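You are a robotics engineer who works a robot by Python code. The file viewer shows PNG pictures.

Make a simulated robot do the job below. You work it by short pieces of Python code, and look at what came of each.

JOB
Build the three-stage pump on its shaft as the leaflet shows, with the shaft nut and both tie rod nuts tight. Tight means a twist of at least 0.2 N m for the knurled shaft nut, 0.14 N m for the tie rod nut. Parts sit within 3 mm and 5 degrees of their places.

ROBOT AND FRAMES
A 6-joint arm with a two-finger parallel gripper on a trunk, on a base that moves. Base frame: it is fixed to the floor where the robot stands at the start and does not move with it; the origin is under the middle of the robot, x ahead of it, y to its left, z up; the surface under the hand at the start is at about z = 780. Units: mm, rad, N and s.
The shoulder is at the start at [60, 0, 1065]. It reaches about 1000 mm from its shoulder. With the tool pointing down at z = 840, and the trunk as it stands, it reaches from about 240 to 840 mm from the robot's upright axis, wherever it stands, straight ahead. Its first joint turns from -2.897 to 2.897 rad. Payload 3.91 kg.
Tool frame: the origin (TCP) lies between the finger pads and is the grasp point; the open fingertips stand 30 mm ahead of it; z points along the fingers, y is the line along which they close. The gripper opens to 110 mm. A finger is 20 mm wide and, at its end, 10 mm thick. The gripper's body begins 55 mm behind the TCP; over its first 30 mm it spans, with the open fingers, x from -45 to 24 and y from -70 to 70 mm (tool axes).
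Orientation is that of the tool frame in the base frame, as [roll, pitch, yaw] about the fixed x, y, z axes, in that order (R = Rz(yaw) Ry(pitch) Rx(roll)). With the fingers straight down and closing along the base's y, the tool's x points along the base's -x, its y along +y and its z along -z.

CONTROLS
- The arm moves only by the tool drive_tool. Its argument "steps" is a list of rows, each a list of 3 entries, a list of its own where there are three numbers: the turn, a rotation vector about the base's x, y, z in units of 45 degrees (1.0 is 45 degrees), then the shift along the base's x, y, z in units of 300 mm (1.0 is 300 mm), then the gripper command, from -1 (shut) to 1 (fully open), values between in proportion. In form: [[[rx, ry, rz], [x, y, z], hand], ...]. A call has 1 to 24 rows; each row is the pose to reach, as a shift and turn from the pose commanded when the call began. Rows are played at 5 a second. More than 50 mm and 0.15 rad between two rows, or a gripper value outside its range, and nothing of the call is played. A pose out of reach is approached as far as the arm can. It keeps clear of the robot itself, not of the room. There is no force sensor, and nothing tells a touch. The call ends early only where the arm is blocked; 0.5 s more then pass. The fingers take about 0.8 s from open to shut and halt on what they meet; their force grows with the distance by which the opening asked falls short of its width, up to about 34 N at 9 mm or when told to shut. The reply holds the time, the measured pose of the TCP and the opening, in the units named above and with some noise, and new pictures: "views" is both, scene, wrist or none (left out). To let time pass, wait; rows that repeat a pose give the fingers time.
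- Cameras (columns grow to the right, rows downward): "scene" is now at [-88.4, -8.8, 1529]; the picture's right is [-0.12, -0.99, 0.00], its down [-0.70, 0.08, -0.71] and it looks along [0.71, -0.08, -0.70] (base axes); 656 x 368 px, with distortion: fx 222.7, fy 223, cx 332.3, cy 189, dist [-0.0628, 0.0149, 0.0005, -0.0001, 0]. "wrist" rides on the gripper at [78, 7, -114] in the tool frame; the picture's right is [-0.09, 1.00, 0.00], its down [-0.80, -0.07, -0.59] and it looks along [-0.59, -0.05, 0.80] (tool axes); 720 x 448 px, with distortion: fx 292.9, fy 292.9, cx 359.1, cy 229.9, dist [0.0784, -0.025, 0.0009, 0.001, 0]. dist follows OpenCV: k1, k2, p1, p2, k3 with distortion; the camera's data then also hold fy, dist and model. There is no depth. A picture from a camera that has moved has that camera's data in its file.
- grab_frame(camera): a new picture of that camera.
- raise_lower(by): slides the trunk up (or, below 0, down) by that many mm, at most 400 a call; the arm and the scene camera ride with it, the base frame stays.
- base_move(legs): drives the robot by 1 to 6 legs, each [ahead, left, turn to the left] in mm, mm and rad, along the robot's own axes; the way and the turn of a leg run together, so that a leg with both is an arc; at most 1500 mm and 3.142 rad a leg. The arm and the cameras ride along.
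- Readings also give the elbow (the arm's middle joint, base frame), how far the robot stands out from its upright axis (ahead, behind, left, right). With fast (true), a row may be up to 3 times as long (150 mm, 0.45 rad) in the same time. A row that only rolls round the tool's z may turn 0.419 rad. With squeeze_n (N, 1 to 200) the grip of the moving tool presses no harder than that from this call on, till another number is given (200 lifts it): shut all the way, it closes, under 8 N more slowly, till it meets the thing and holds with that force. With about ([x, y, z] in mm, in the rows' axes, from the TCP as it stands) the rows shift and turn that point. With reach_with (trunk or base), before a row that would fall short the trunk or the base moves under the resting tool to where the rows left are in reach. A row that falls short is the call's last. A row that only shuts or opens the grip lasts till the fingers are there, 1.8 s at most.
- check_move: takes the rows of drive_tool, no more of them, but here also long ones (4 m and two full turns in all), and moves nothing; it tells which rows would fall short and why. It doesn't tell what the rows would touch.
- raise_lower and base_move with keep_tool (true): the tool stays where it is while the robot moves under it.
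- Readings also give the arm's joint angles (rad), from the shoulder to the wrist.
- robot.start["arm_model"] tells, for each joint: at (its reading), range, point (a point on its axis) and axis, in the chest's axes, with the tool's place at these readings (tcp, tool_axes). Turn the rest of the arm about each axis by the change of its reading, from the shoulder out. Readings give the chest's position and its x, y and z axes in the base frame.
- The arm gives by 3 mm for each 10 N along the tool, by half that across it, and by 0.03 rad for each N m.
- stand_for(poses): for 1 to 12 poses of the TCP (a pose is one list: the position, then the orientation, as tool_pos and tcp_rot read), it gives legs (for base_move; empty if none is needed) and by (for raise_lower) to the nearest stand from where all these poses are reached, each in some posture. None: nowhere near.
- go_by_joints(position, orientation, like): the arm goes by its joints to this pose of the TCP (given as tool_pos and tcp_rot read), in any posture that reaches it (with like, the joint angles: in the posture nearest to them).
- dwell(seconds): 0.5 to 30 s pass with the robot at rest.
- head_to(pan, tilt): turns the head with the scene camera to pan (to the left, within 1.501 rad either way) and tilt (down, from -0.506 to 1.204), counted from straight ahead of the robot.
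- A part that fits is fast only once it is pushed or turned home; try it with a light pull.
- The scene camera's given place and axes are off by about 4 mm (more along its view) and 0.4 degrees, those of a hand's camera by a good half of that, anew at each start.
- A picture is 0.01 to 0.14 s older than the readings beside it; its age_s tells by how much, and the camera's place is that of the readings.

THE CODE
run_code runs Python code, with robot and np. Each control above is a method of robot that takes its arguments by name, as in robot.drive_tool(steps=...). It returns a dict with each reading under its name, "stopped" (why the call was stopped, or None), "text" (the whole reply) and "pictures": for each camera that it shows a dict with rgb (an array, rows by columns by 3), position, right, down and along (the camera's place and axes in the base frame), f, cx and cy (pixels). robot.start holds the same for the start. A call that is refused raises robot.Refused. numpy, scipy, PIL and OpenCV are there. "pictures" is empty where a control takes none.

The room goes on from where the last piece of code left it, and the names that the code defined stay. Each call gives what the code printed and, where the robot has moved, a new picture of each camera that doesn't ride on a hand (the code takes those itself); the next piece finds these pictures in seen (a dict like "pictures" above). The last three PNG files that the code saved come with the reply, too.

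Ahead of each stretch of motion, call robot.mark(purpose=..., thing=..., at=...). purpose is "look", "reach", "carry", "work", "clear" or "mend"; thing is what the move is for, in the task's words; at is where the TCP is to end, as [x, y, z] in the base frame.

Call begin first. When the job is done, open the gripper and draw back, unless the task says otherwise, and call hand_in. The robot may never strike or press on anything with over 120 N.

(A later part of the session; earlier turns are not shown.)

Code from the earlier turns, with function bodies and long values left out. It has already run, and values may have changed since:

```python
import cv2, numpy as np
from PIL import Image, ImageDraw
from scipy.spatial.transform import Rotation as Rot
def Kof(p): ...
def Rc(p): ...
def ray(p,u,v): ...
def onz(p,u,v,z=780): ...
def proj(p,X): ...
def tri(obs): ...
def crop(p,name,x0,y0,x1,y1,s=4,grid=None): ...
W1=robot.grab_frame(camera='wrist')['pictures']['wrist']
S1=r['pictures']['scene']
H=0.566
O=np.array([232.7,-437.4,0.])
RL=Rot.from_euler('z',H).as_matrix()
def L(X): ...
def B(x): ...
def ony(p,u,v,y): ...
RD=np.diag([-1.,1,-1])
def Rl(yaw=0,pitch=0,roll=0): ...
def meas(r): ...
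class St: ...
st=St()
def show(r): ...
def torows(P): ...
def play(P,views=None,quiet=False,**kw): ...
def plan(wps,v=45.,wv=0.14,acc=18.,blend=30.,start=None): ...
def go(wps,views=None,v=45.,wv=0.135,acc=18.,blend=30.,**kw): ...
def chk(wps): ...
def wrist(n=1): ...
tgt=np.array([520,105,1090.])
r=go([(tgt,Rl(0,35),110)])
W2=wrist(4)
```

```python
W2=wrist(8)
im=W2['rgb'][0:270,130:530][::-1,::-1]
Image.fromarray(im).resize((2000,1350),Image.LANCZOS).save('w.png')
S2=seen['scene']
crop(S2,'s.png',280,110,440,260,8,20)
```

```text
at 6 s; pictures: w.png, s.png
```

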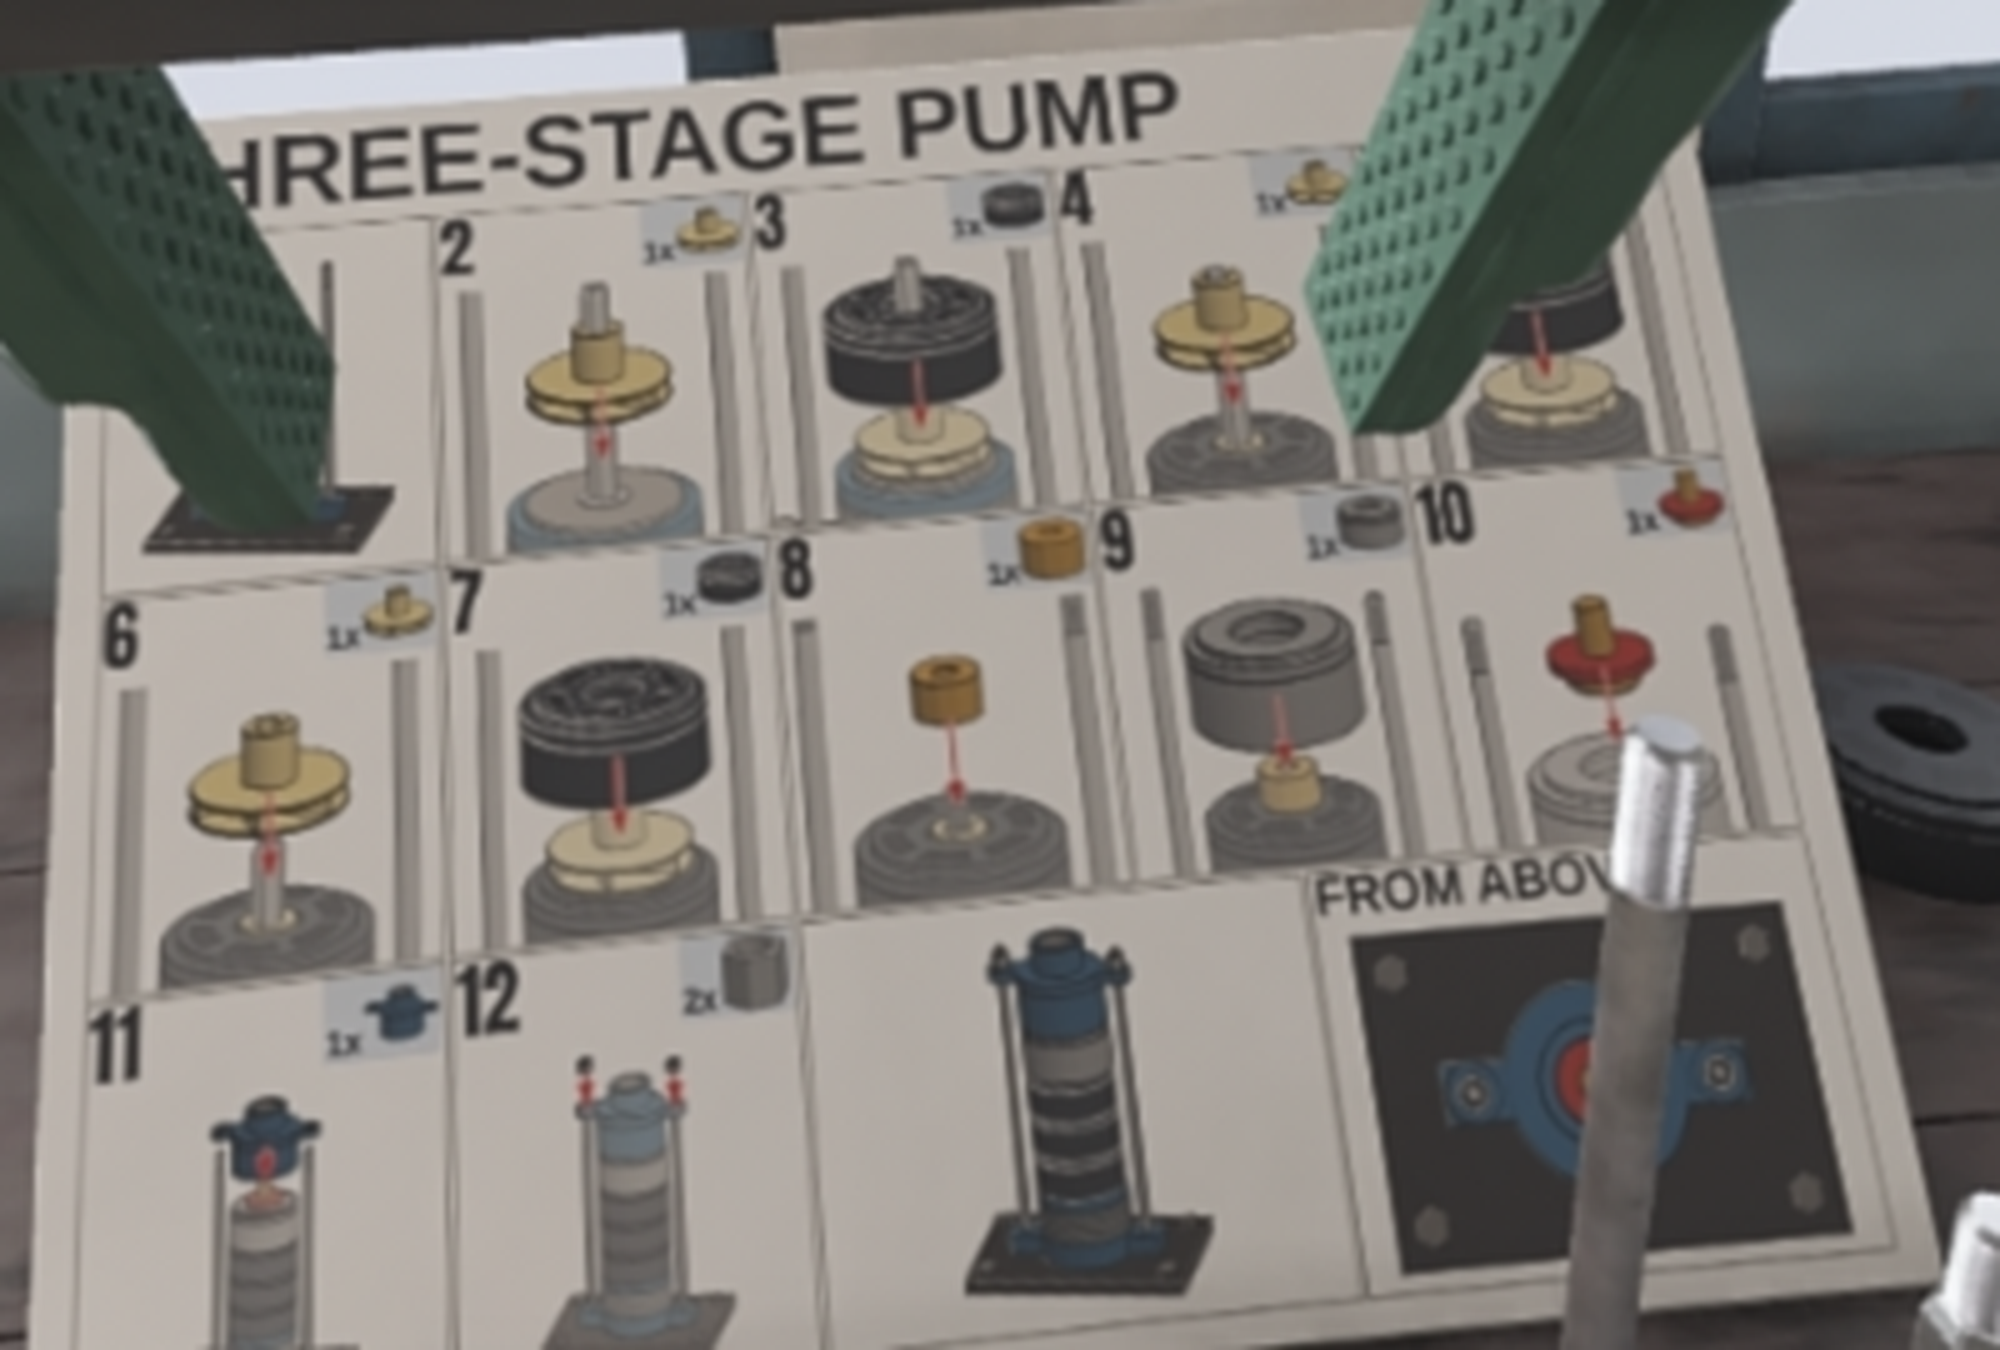

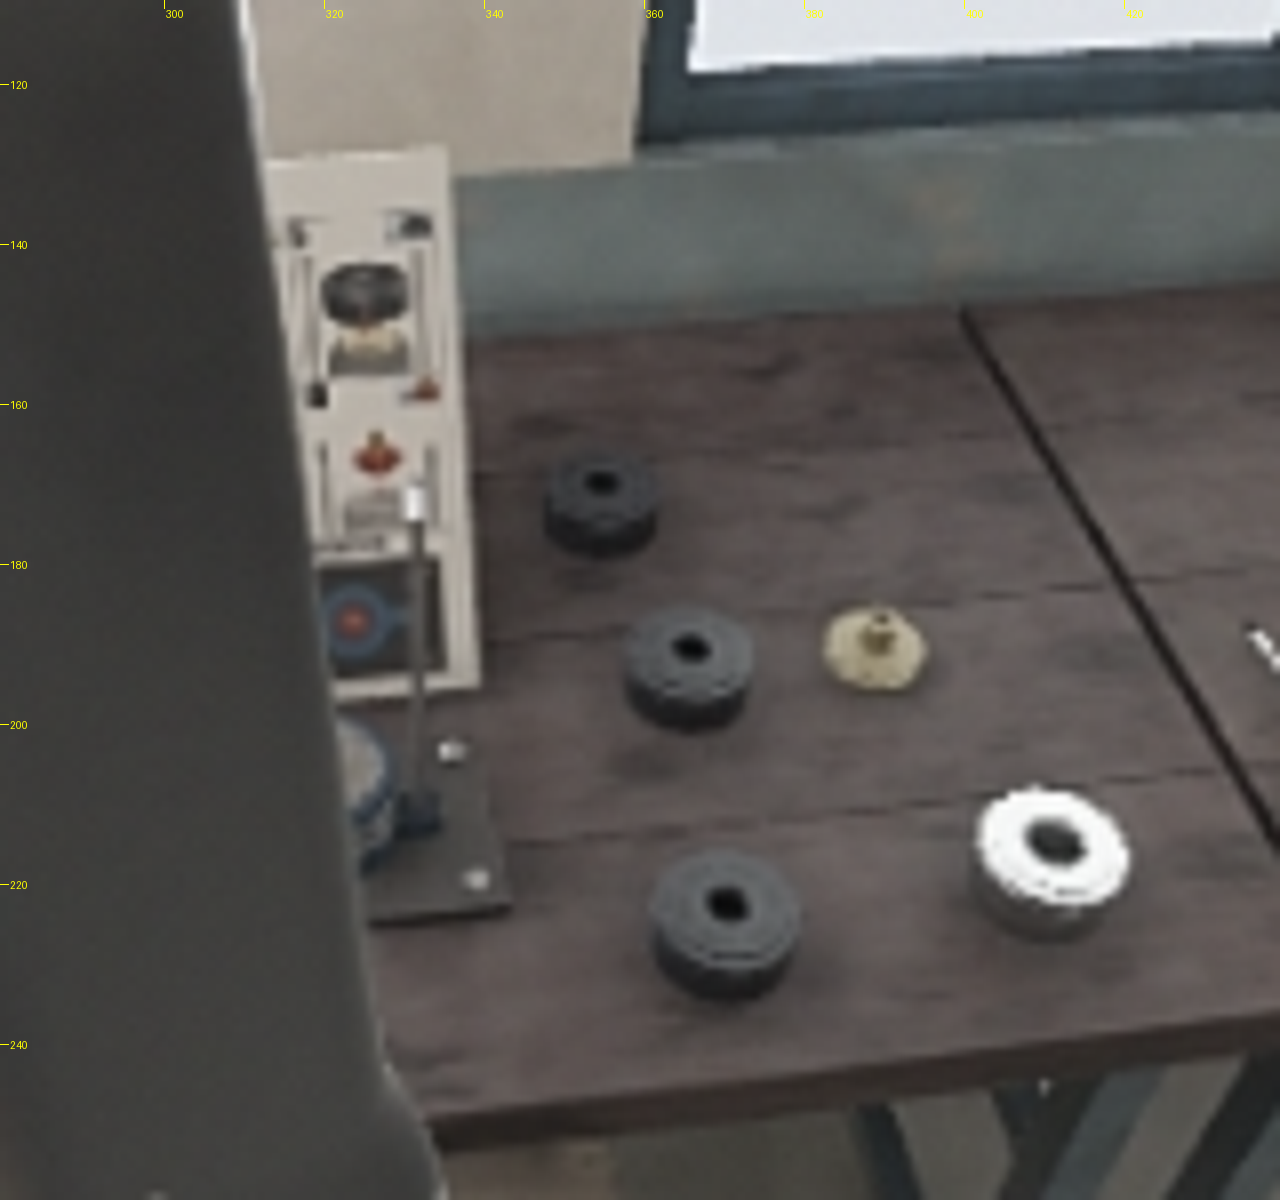

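```python
crop(W2,'w.png',0,0,240,160,8,20)
X,e=tri([(S2,331.2,170.3),(W2,15,136)]);print(L(X),e)
print(L(onz(W2,196,122,X[2])))
print('rod foot',L(onz(S2,331.6,210,805)))
print('plate corners',L(onz(S2,343,222.5,788)),L(onz(W1,172,224,788)),L(onz(W1,271,259,788)))
crop(W1,'w1.png',0,160,440,320,4,20)
```

```text
[ 518.44   -76.053 1025.539] [array([-0. , -0.6]), array([-2. , -4.2])]
[ 521.148   20.241 1025.539]
rod foot [518.685 -77.24  805.   ]
plate corners [ 460.898 -117.888  788.   ] [ 466.965 -123.413  788.   ] [581.314  52.474 788.   ]
at 6 s; pictures: w.png, w1.png
```

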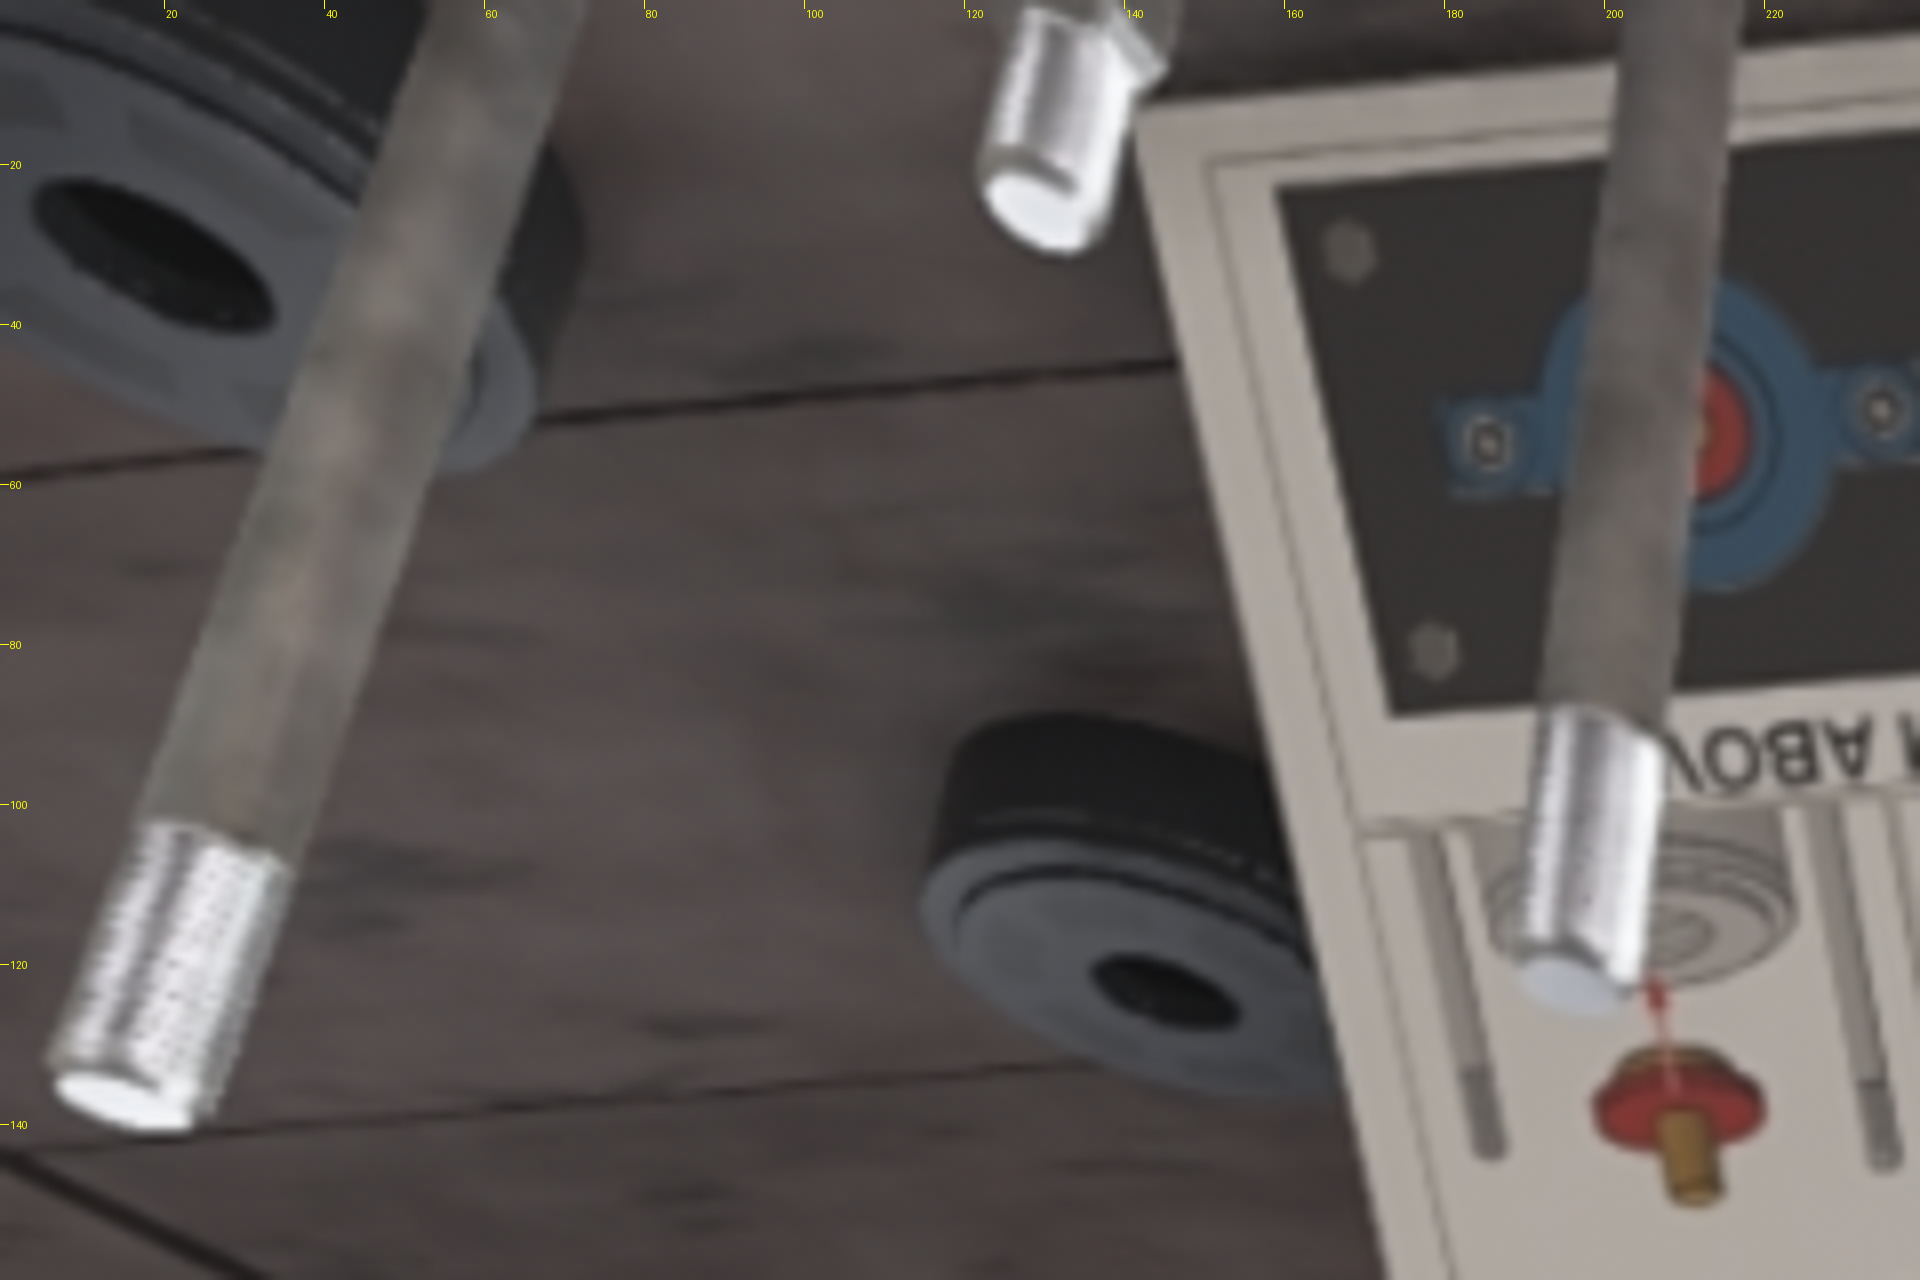

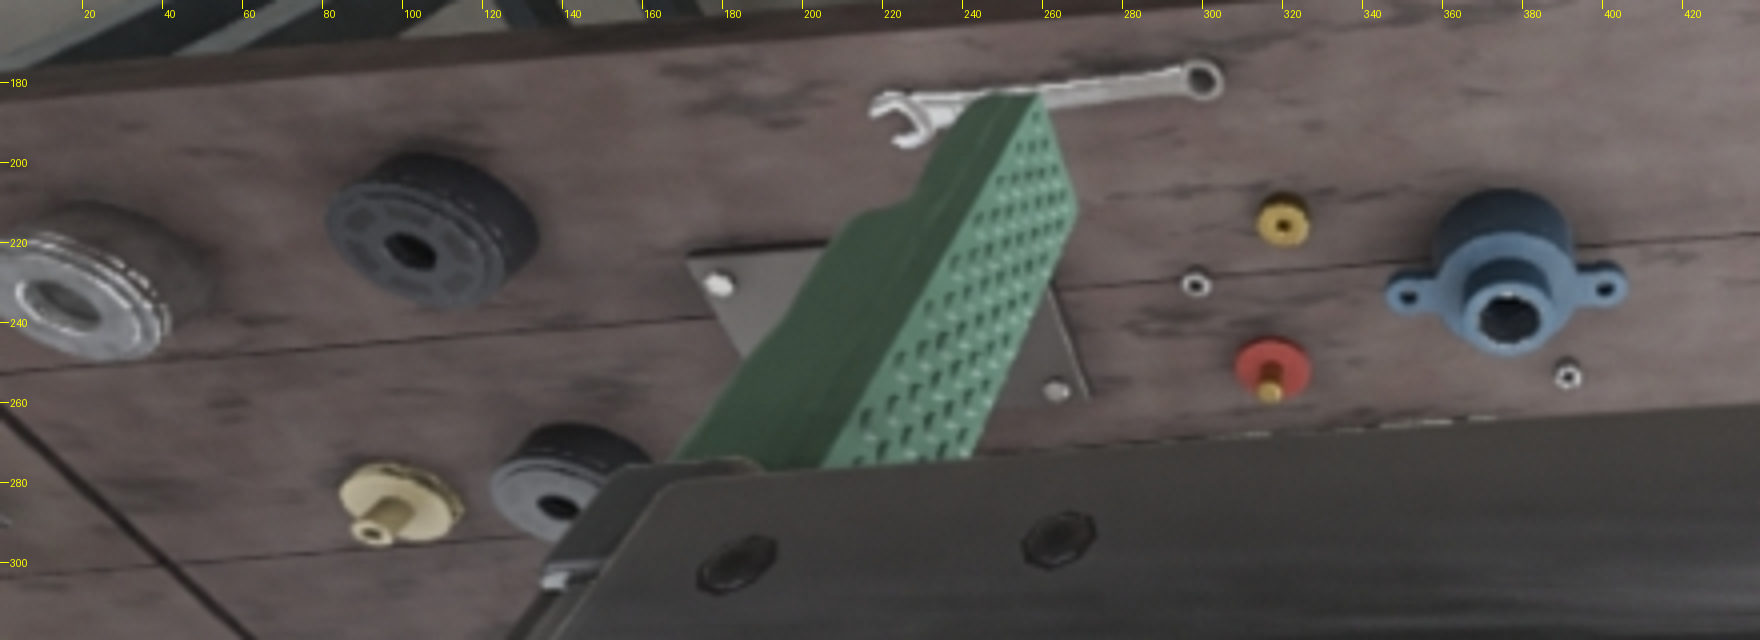

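```python
tgt=np.array([450,0,1090.])
robot.mark(purpose='look',thing='pump shaft and third impeller',at=B(tgt).tolist())
r=go([(tgt,Rl(0,0),110)])
W3=wrist(6)
crop(W3,'w2.png',0,0,720,300,3,50)
crop(W3,'w.png',240,80,440,270,8,20)
```

```text
t 7.5 pos [ 451.    -1.4 1088.3] err [ 1.  -1.4 -1.7] roterr [0.002 0.    0.007] w 109.9 stop None q [-0.166, 0.298, 0.0, 1.705, 0.002, 1.138, 0.161]
at 7 s; pictures: scene, w.png
```

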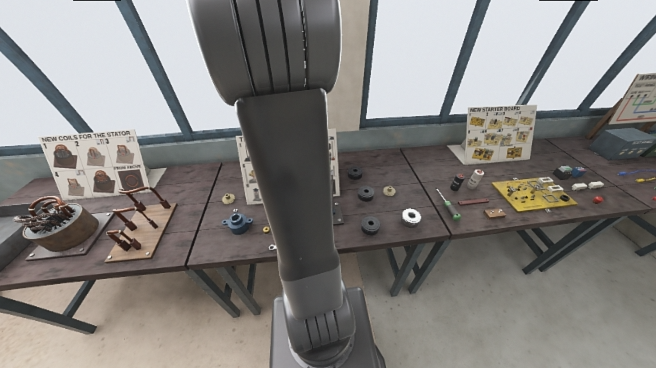

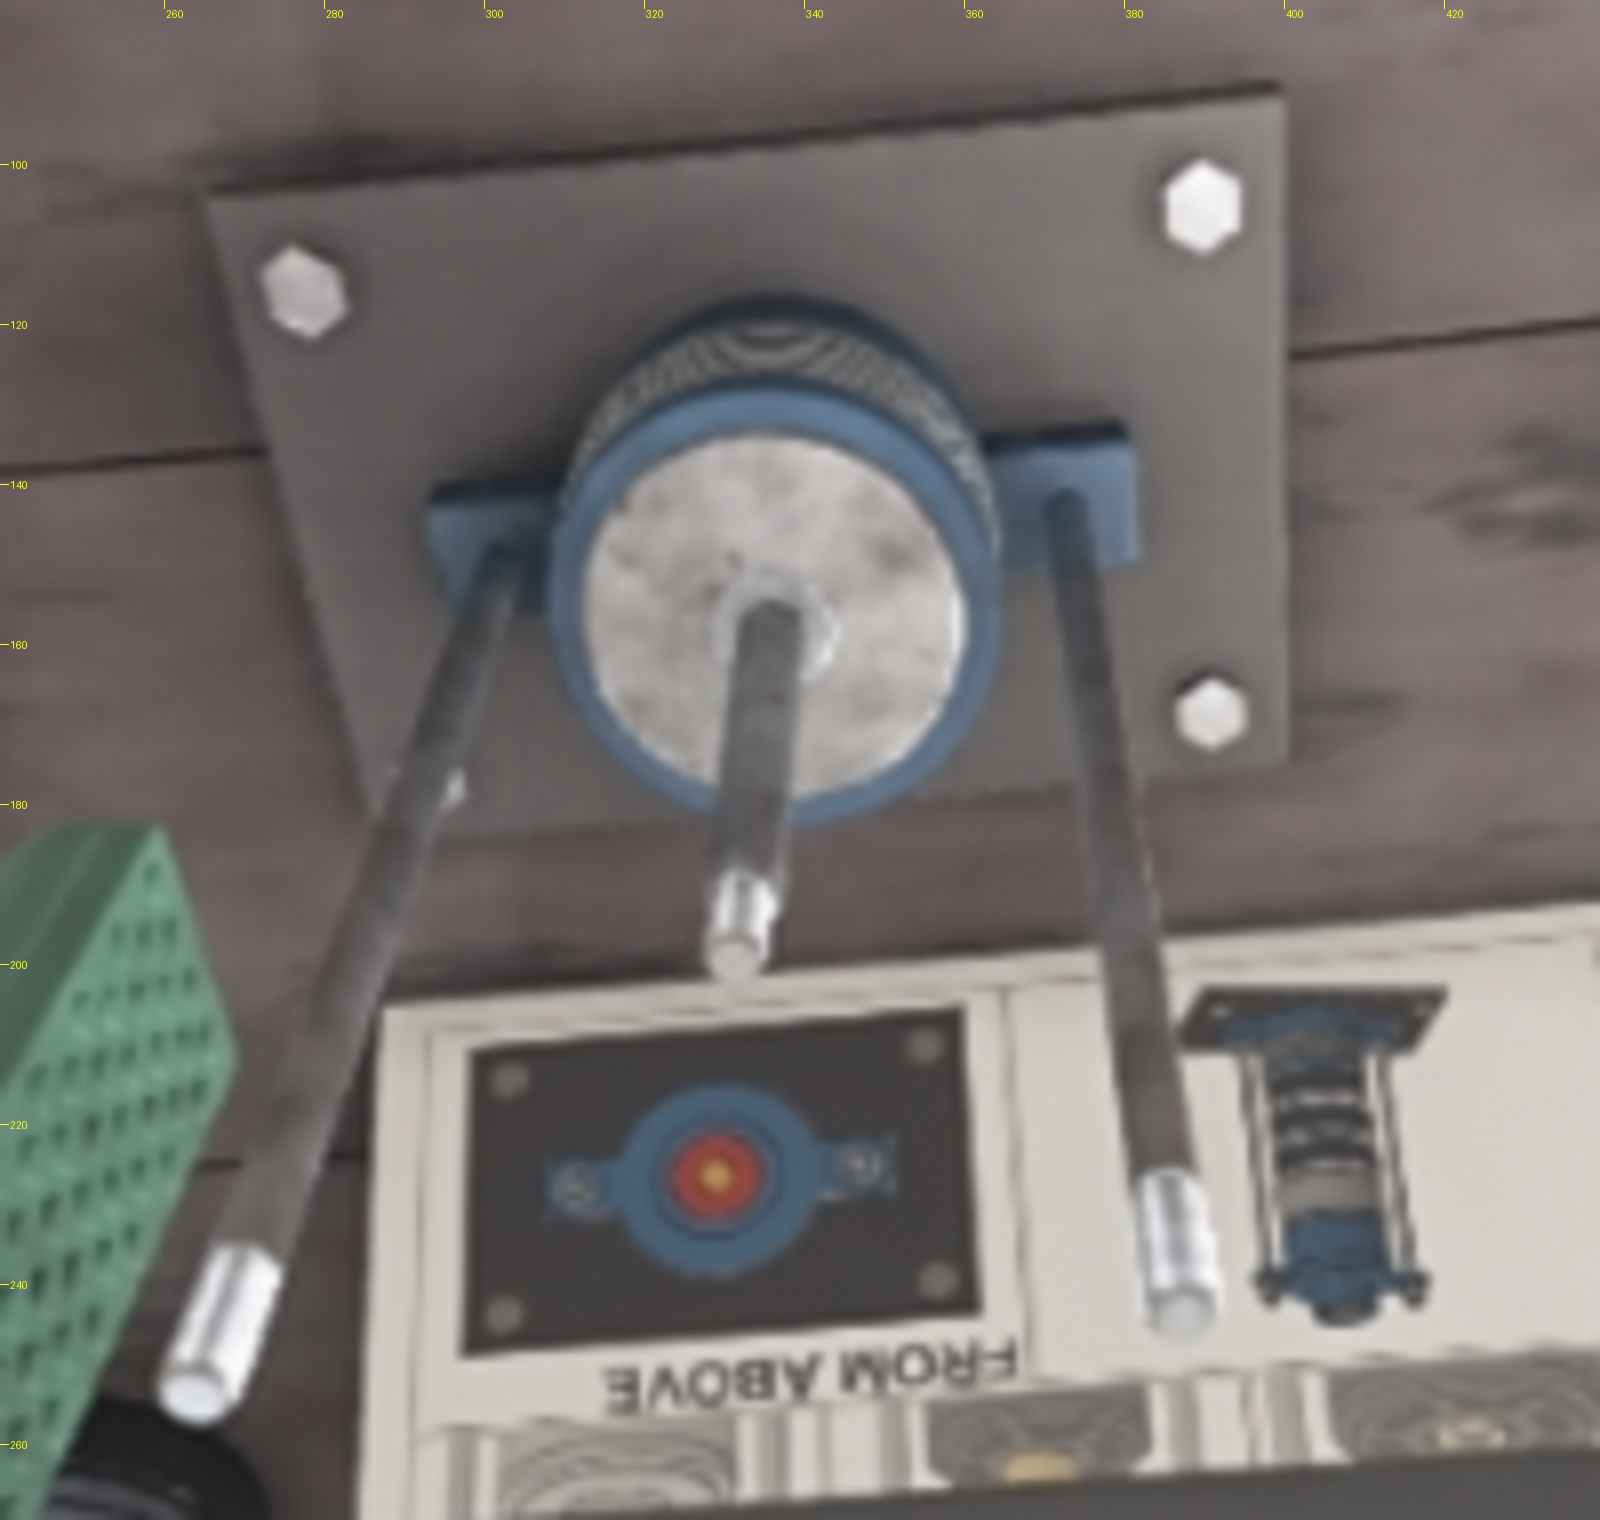

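```python
crop(W3,'w2.png',0,0,720,300,2,50)
for n,o in dict(rodR=[(W3,263.7,253.7),(W2,15,137)],rodL=[(W3,387,243.7),(W2,196,122.3)],shaft=[(W3,331.3,199.3),(W2,129,26)],bolt=[(W3,277.3,116),(W1,179.3,230.7)],bolt2=[(W3,391,168.5),(W1,263.5,257)]).items():
    X,e=tri(o);print(n,L(X),e)
for z in (825,830,835,840): print(z,L(onz(W3,336.2,157.5,z)))
```

```text
rodR [ 523.676  -82.327 1023.817] [array([0.2, 0.7]), array([-1., -1.])]
rodL [ 523.912   17.354 1021.865] [array([0.5, 1.4]), array([-1.4, -2.1])]
shaft [524.078 -33.585 944.912] [array([0.3, 1.1]), array([-1.5, -2.2])]
bolt [ 477.414 -109.295  797.796] [array([0.7, 0.7]), array([-0.6, -0.3])]
bolt2 [565.792  40.144 794.996] [array([0.7, 1. ]), array([-0.5, -0.6])]
825 [528.005 -36.809 825.   ]
830 [525.963 -36.233 830.   ]
835 [523.92  -35.657 835.   ]
840 [521.878 -35.081 840.   ]
at 7 s; pictures: w2.png
```

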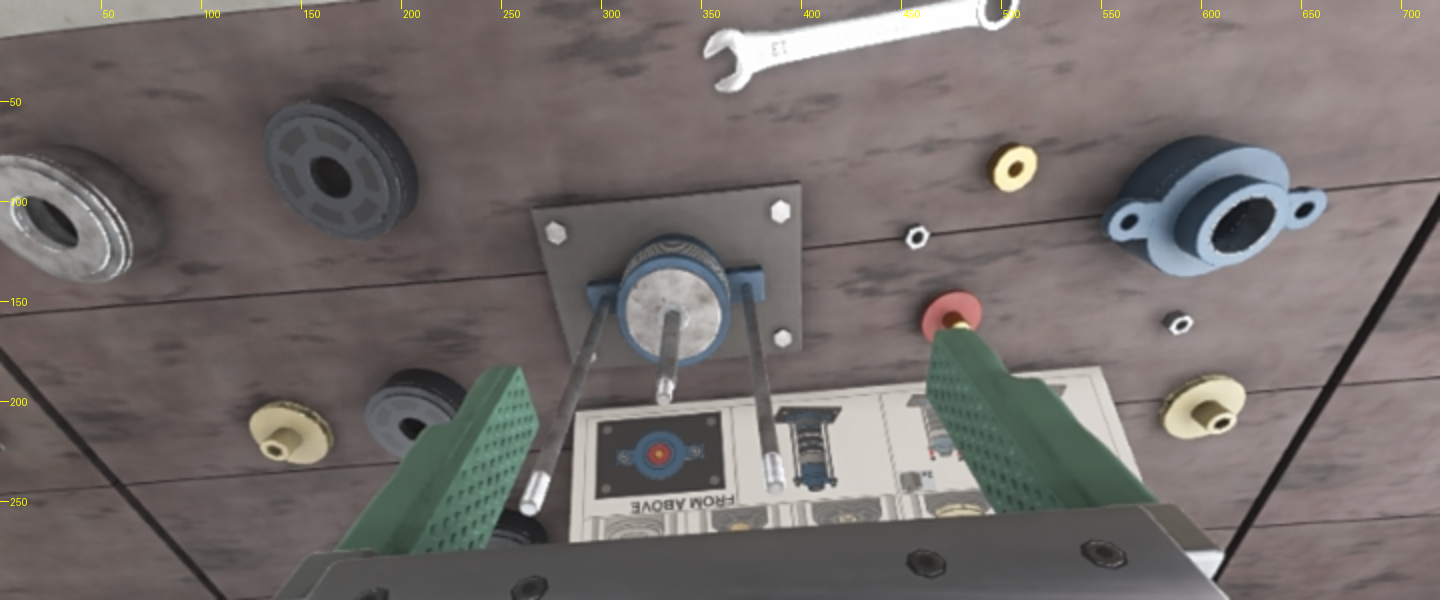

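```python
def scene(n=1):
    ps=[robot.grab_frame(camera='scene')['pictures']['scene'] for _ in range(n)]
    p=dict(ps[-1]); p['rgb']=np.clip(np.mean([q['rgb'].astype(float) for q in ps],0)+.5,0,255).astype(np.uint8)
    for k in ['position','right','down','along']: p[k]=np.mean([q[k] for q in ps],0)
    return p
S3=scene(6)
crop(S3,'s.png',0,100,330,330,5,20)
crop(S3,'s2.png',320,70,656,330,5,20)
crop(W3,'w.png',0,30,240,260,6,20)
```

```text
at 7 s; pictures: s.png, s2.png, w.png
```

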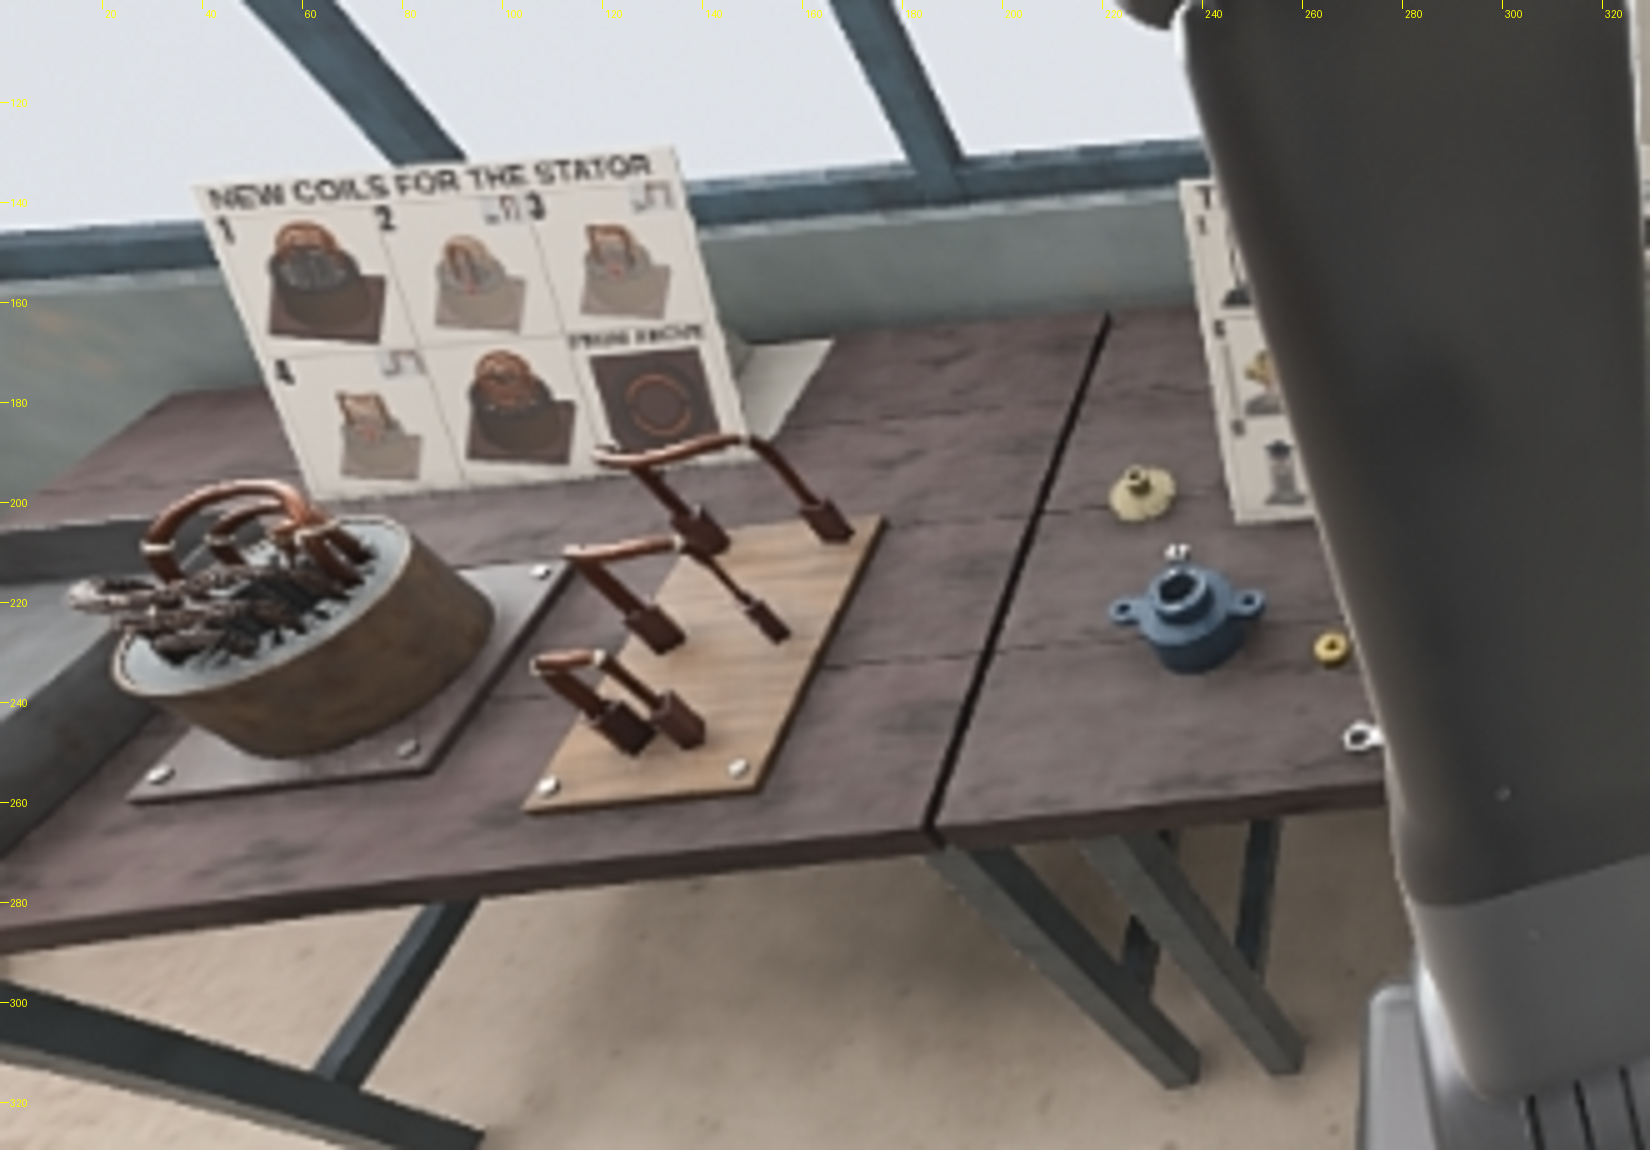

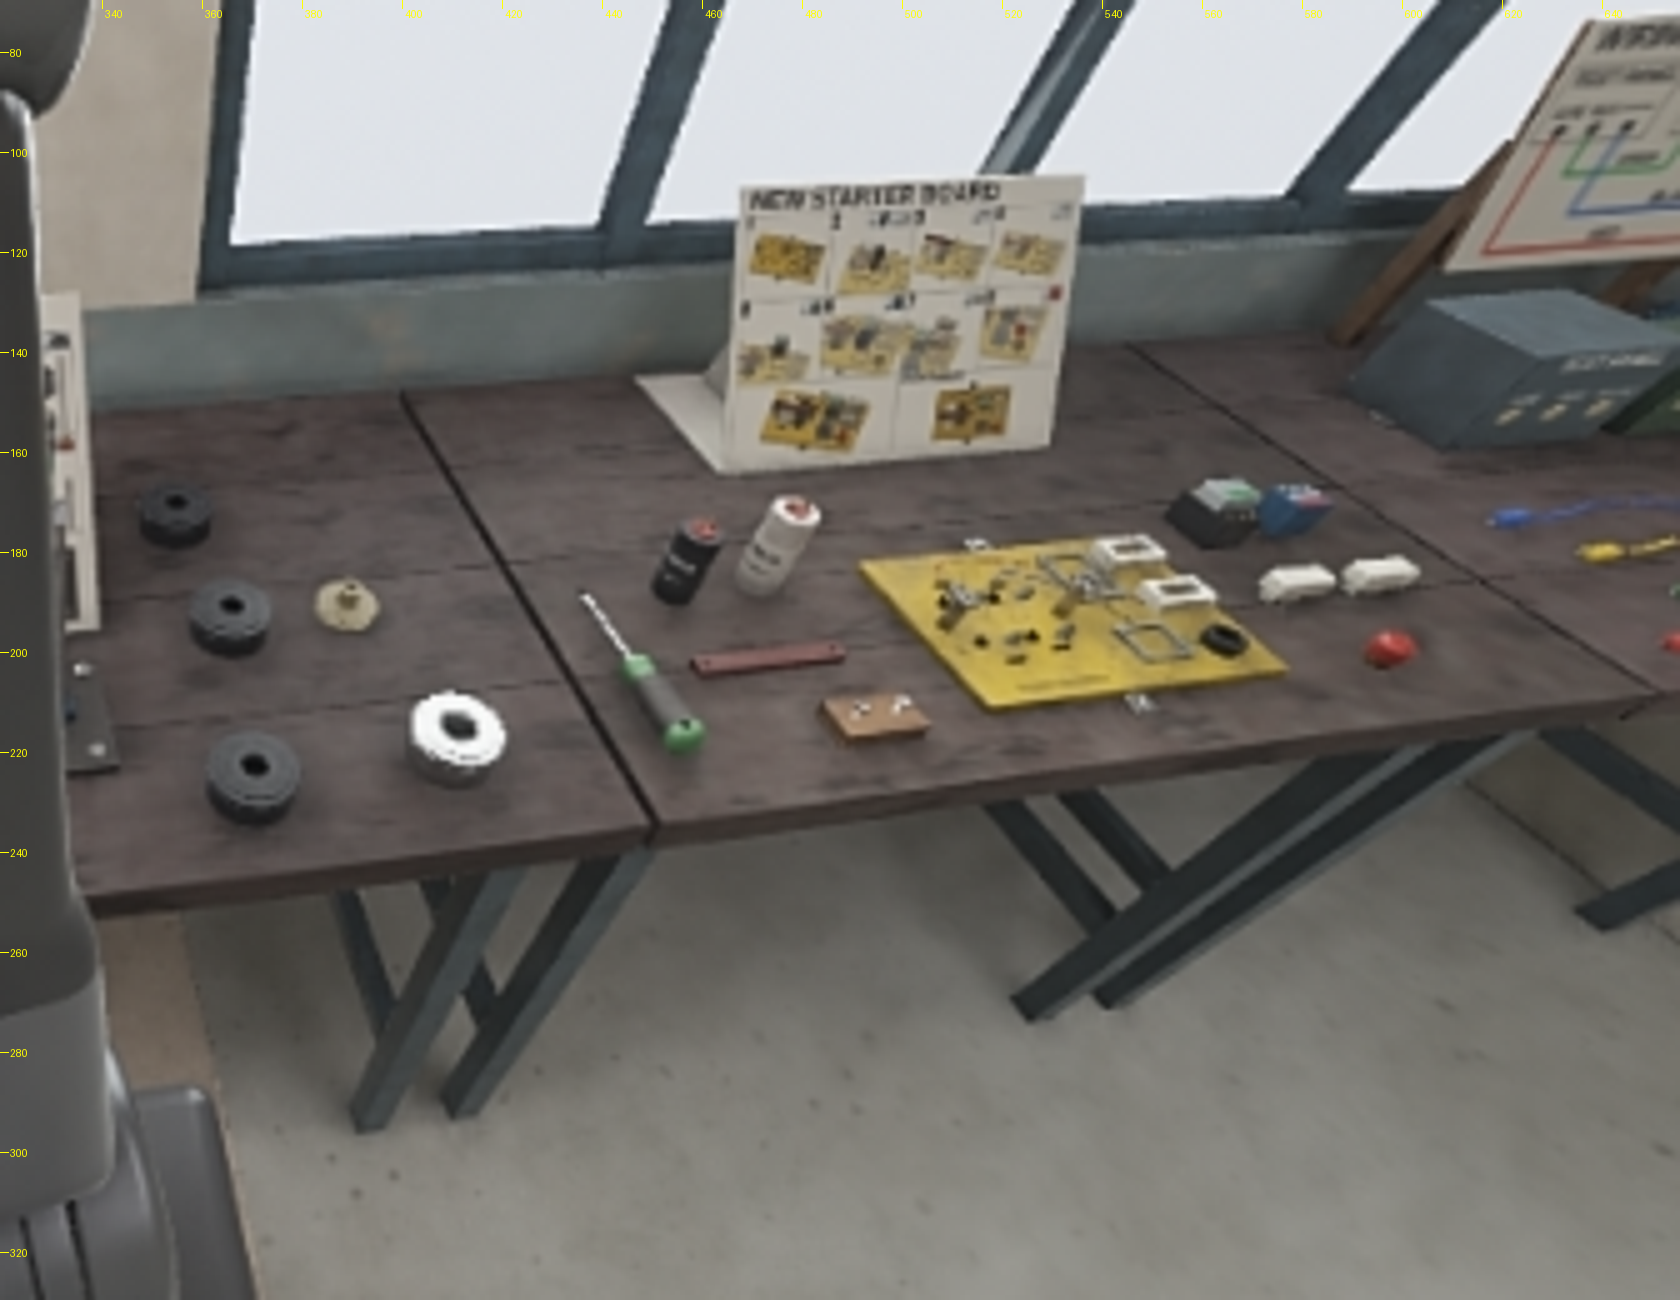

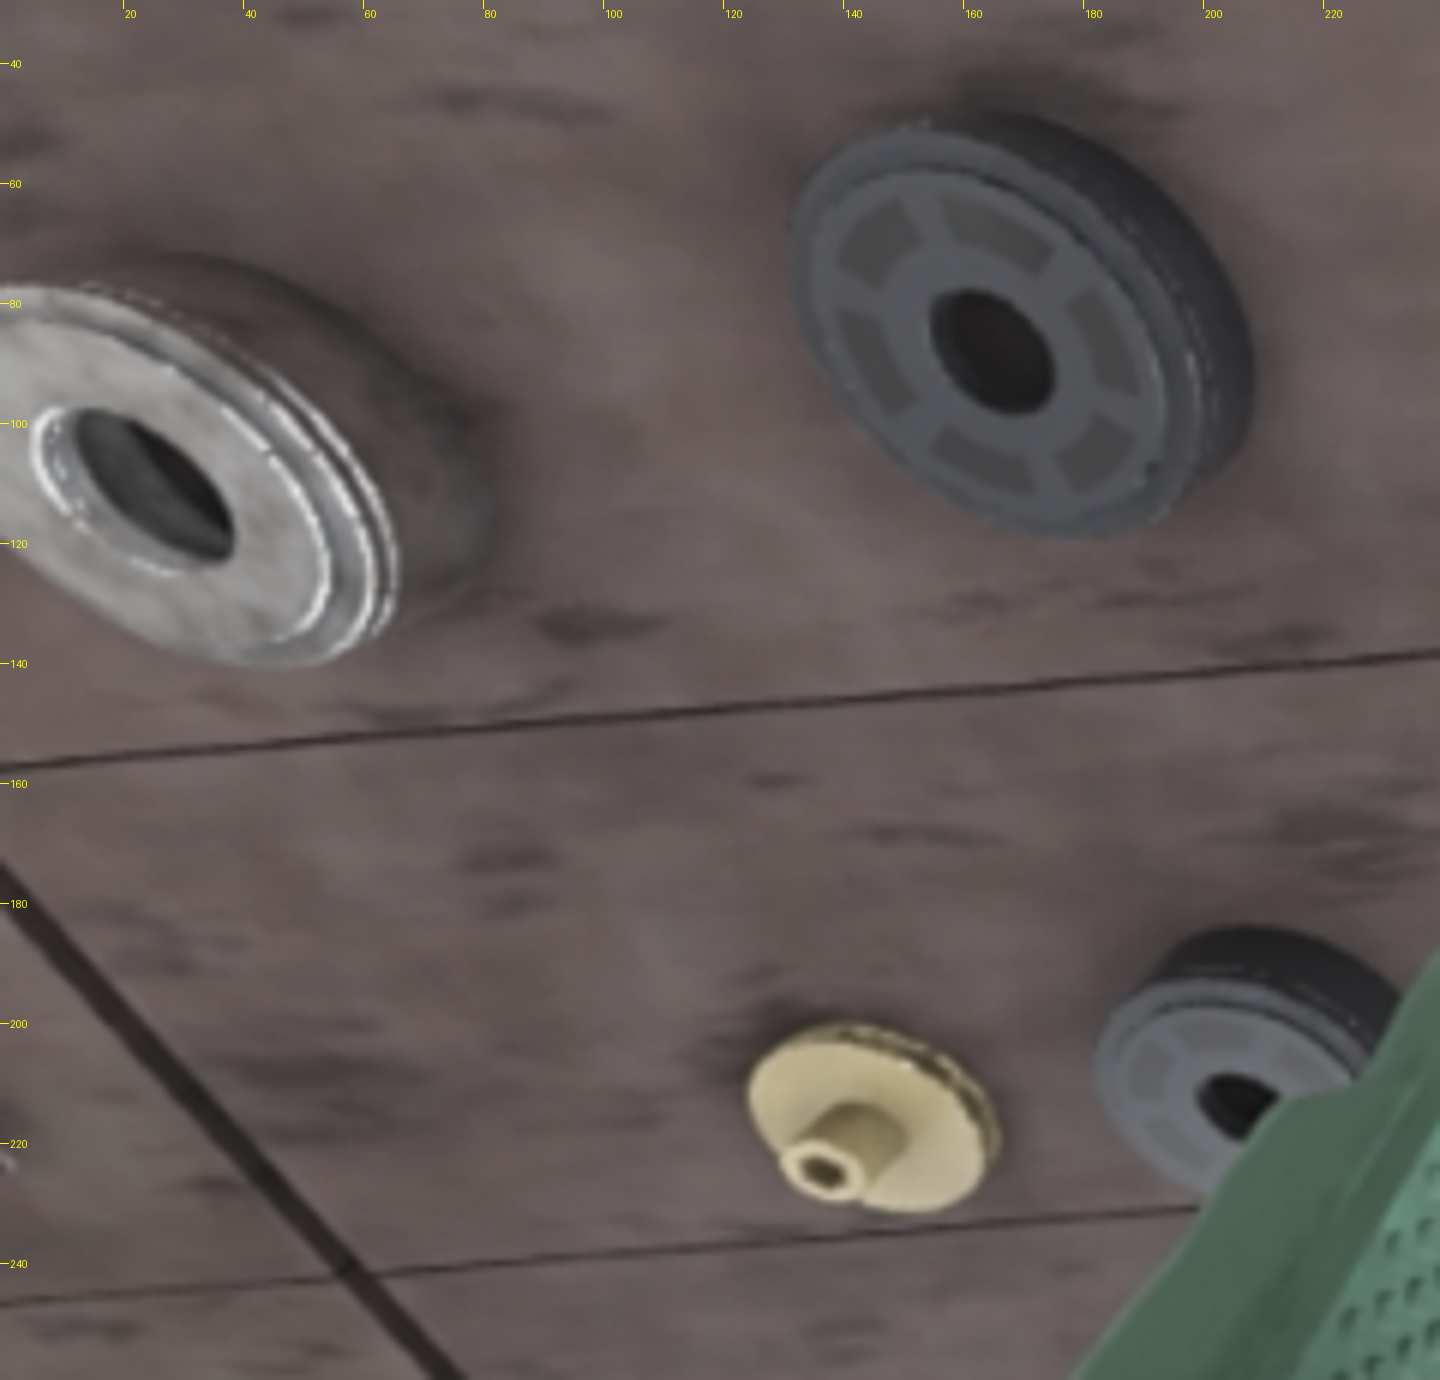

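```python
AM=robot.start['arm_model']
JI=[0,1,3,4,5,6]
q0=np.array(AM['at']);PT=np.array(AM['point']);AX=np.array(AM['axis']);RG=np.array(AM['range'])[JI]
def fk(q6,full=False):
    q=np.zeros(7);q[JI]=q6
    R=np.eye(3);t=np.zeros(3);pts=[]
    for j in JI:
        pts.append(R@PT[j]+t)
        Rj=Rot.from_rotvec(AX[j]/np.linalg.norm(AX[j])*(q[j]-q0[j])).as_matrix()
        t=t+R@(PT[j]-Rj@PT[j]);R=R@Rj
    off=np.array([0,0,CH])
    p=R@np.array(AM['tcp'])+t+off;Rt=R@np.array(AM['tool_axes']).T
    return (p,Rt,np.array(pts)+off) if full else (p,Rt)
CH=1065.
from scipy.optimize import least_squares
def ik(p,R,qi):
    def f(q):
        a,b=fk(q);return np.r_[(a-p)/200,Rot.from_matrix(b@R.T).as_rotvec()]
    s=least_squares(f,qi,method='lm');return s.x,np.abs(s.fun).max()
def qnow(): return np.array(st.last['joint angles'])[JI]
print(fk(qnow()),meas(st.last))
print(st.last['text'])
# gripper outline in S1
pT,RT=np.array([218.5,288.2,1183]),Rl()
im=crop(S1,'s.png',40,150,240,250,9)
d=ImageDraw.Draw(im)
def box(x0,x1,y0,y1,z0,z1,col):
    C=np.array([[x,y,z] for x in(x0,x1) for y in(y0,y1) for z in(z0,z1)],float)
    uv=(proj(S1,B(C@RT.T+pT))-[40,150]+.5)*9
    for i in range(8):
        for k in(1,2,4):
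            if i&k==0:d.line([tuple(uv[i]),tuple(uv[i|k])],fill=col)
box(-45,24,-70,70,-85,-55,(255,0,0));box(-10,10,55,65,-55,30,(255,255,0));box(-10,10,-65,-55,-55,30,(255,255,0));box(77,79,6,8,-115,-113,(0,255,255))
im.save('s.png')
crop(S1,'s2.png',40,150,240,250,9,10)
```

```text
(array([ 450.17 ,   -1.015, 1089.509]), array([[-1.   , -0.004,  0.   ],
       [-0.004,  1.   ,  0.002],
       [-0.   ,  0.002, -1.   ]])) (array([ 451.   ,   -1.366, 1088.3  ]), array([[-1.   , -0.007, -0.   ],
       [-0.007,  1.   ,  0.002],
       [-0.   ,  0.002, -1.   ]]))
clock: 7.5
tool_pos: [614.1, -196.7, 1088.3]
tcp_rot: [3.14, 0.0, -2.569]
grip_width: 109.9
joint angles: [-0.166, 0.298, 0.0, 1.705, 0.002, 1.138, 0.161]
elbow: [342.4, -351.3, 1491.2]
joints allow a turn about the tool's z of: [2.793, -3.142]
trunk travel left (down, up): [-480.0, 60.0]
robot x, y, heading: [232.7, -437.5, 0.566]
stands out: [496.0, 280.0, 280.0, 280.0]
chest position: [234.1, -435.4, 1064.1]
chest axes: [[0.8431, 0.5378, -0.0006], [-0.5378, 0.8431, 0.0], [0.0005, 0.0004, 1.0]]
head pan, tilt: [-0.117, 0.777]
at 7 s; pictures: s.png, s2.png
```

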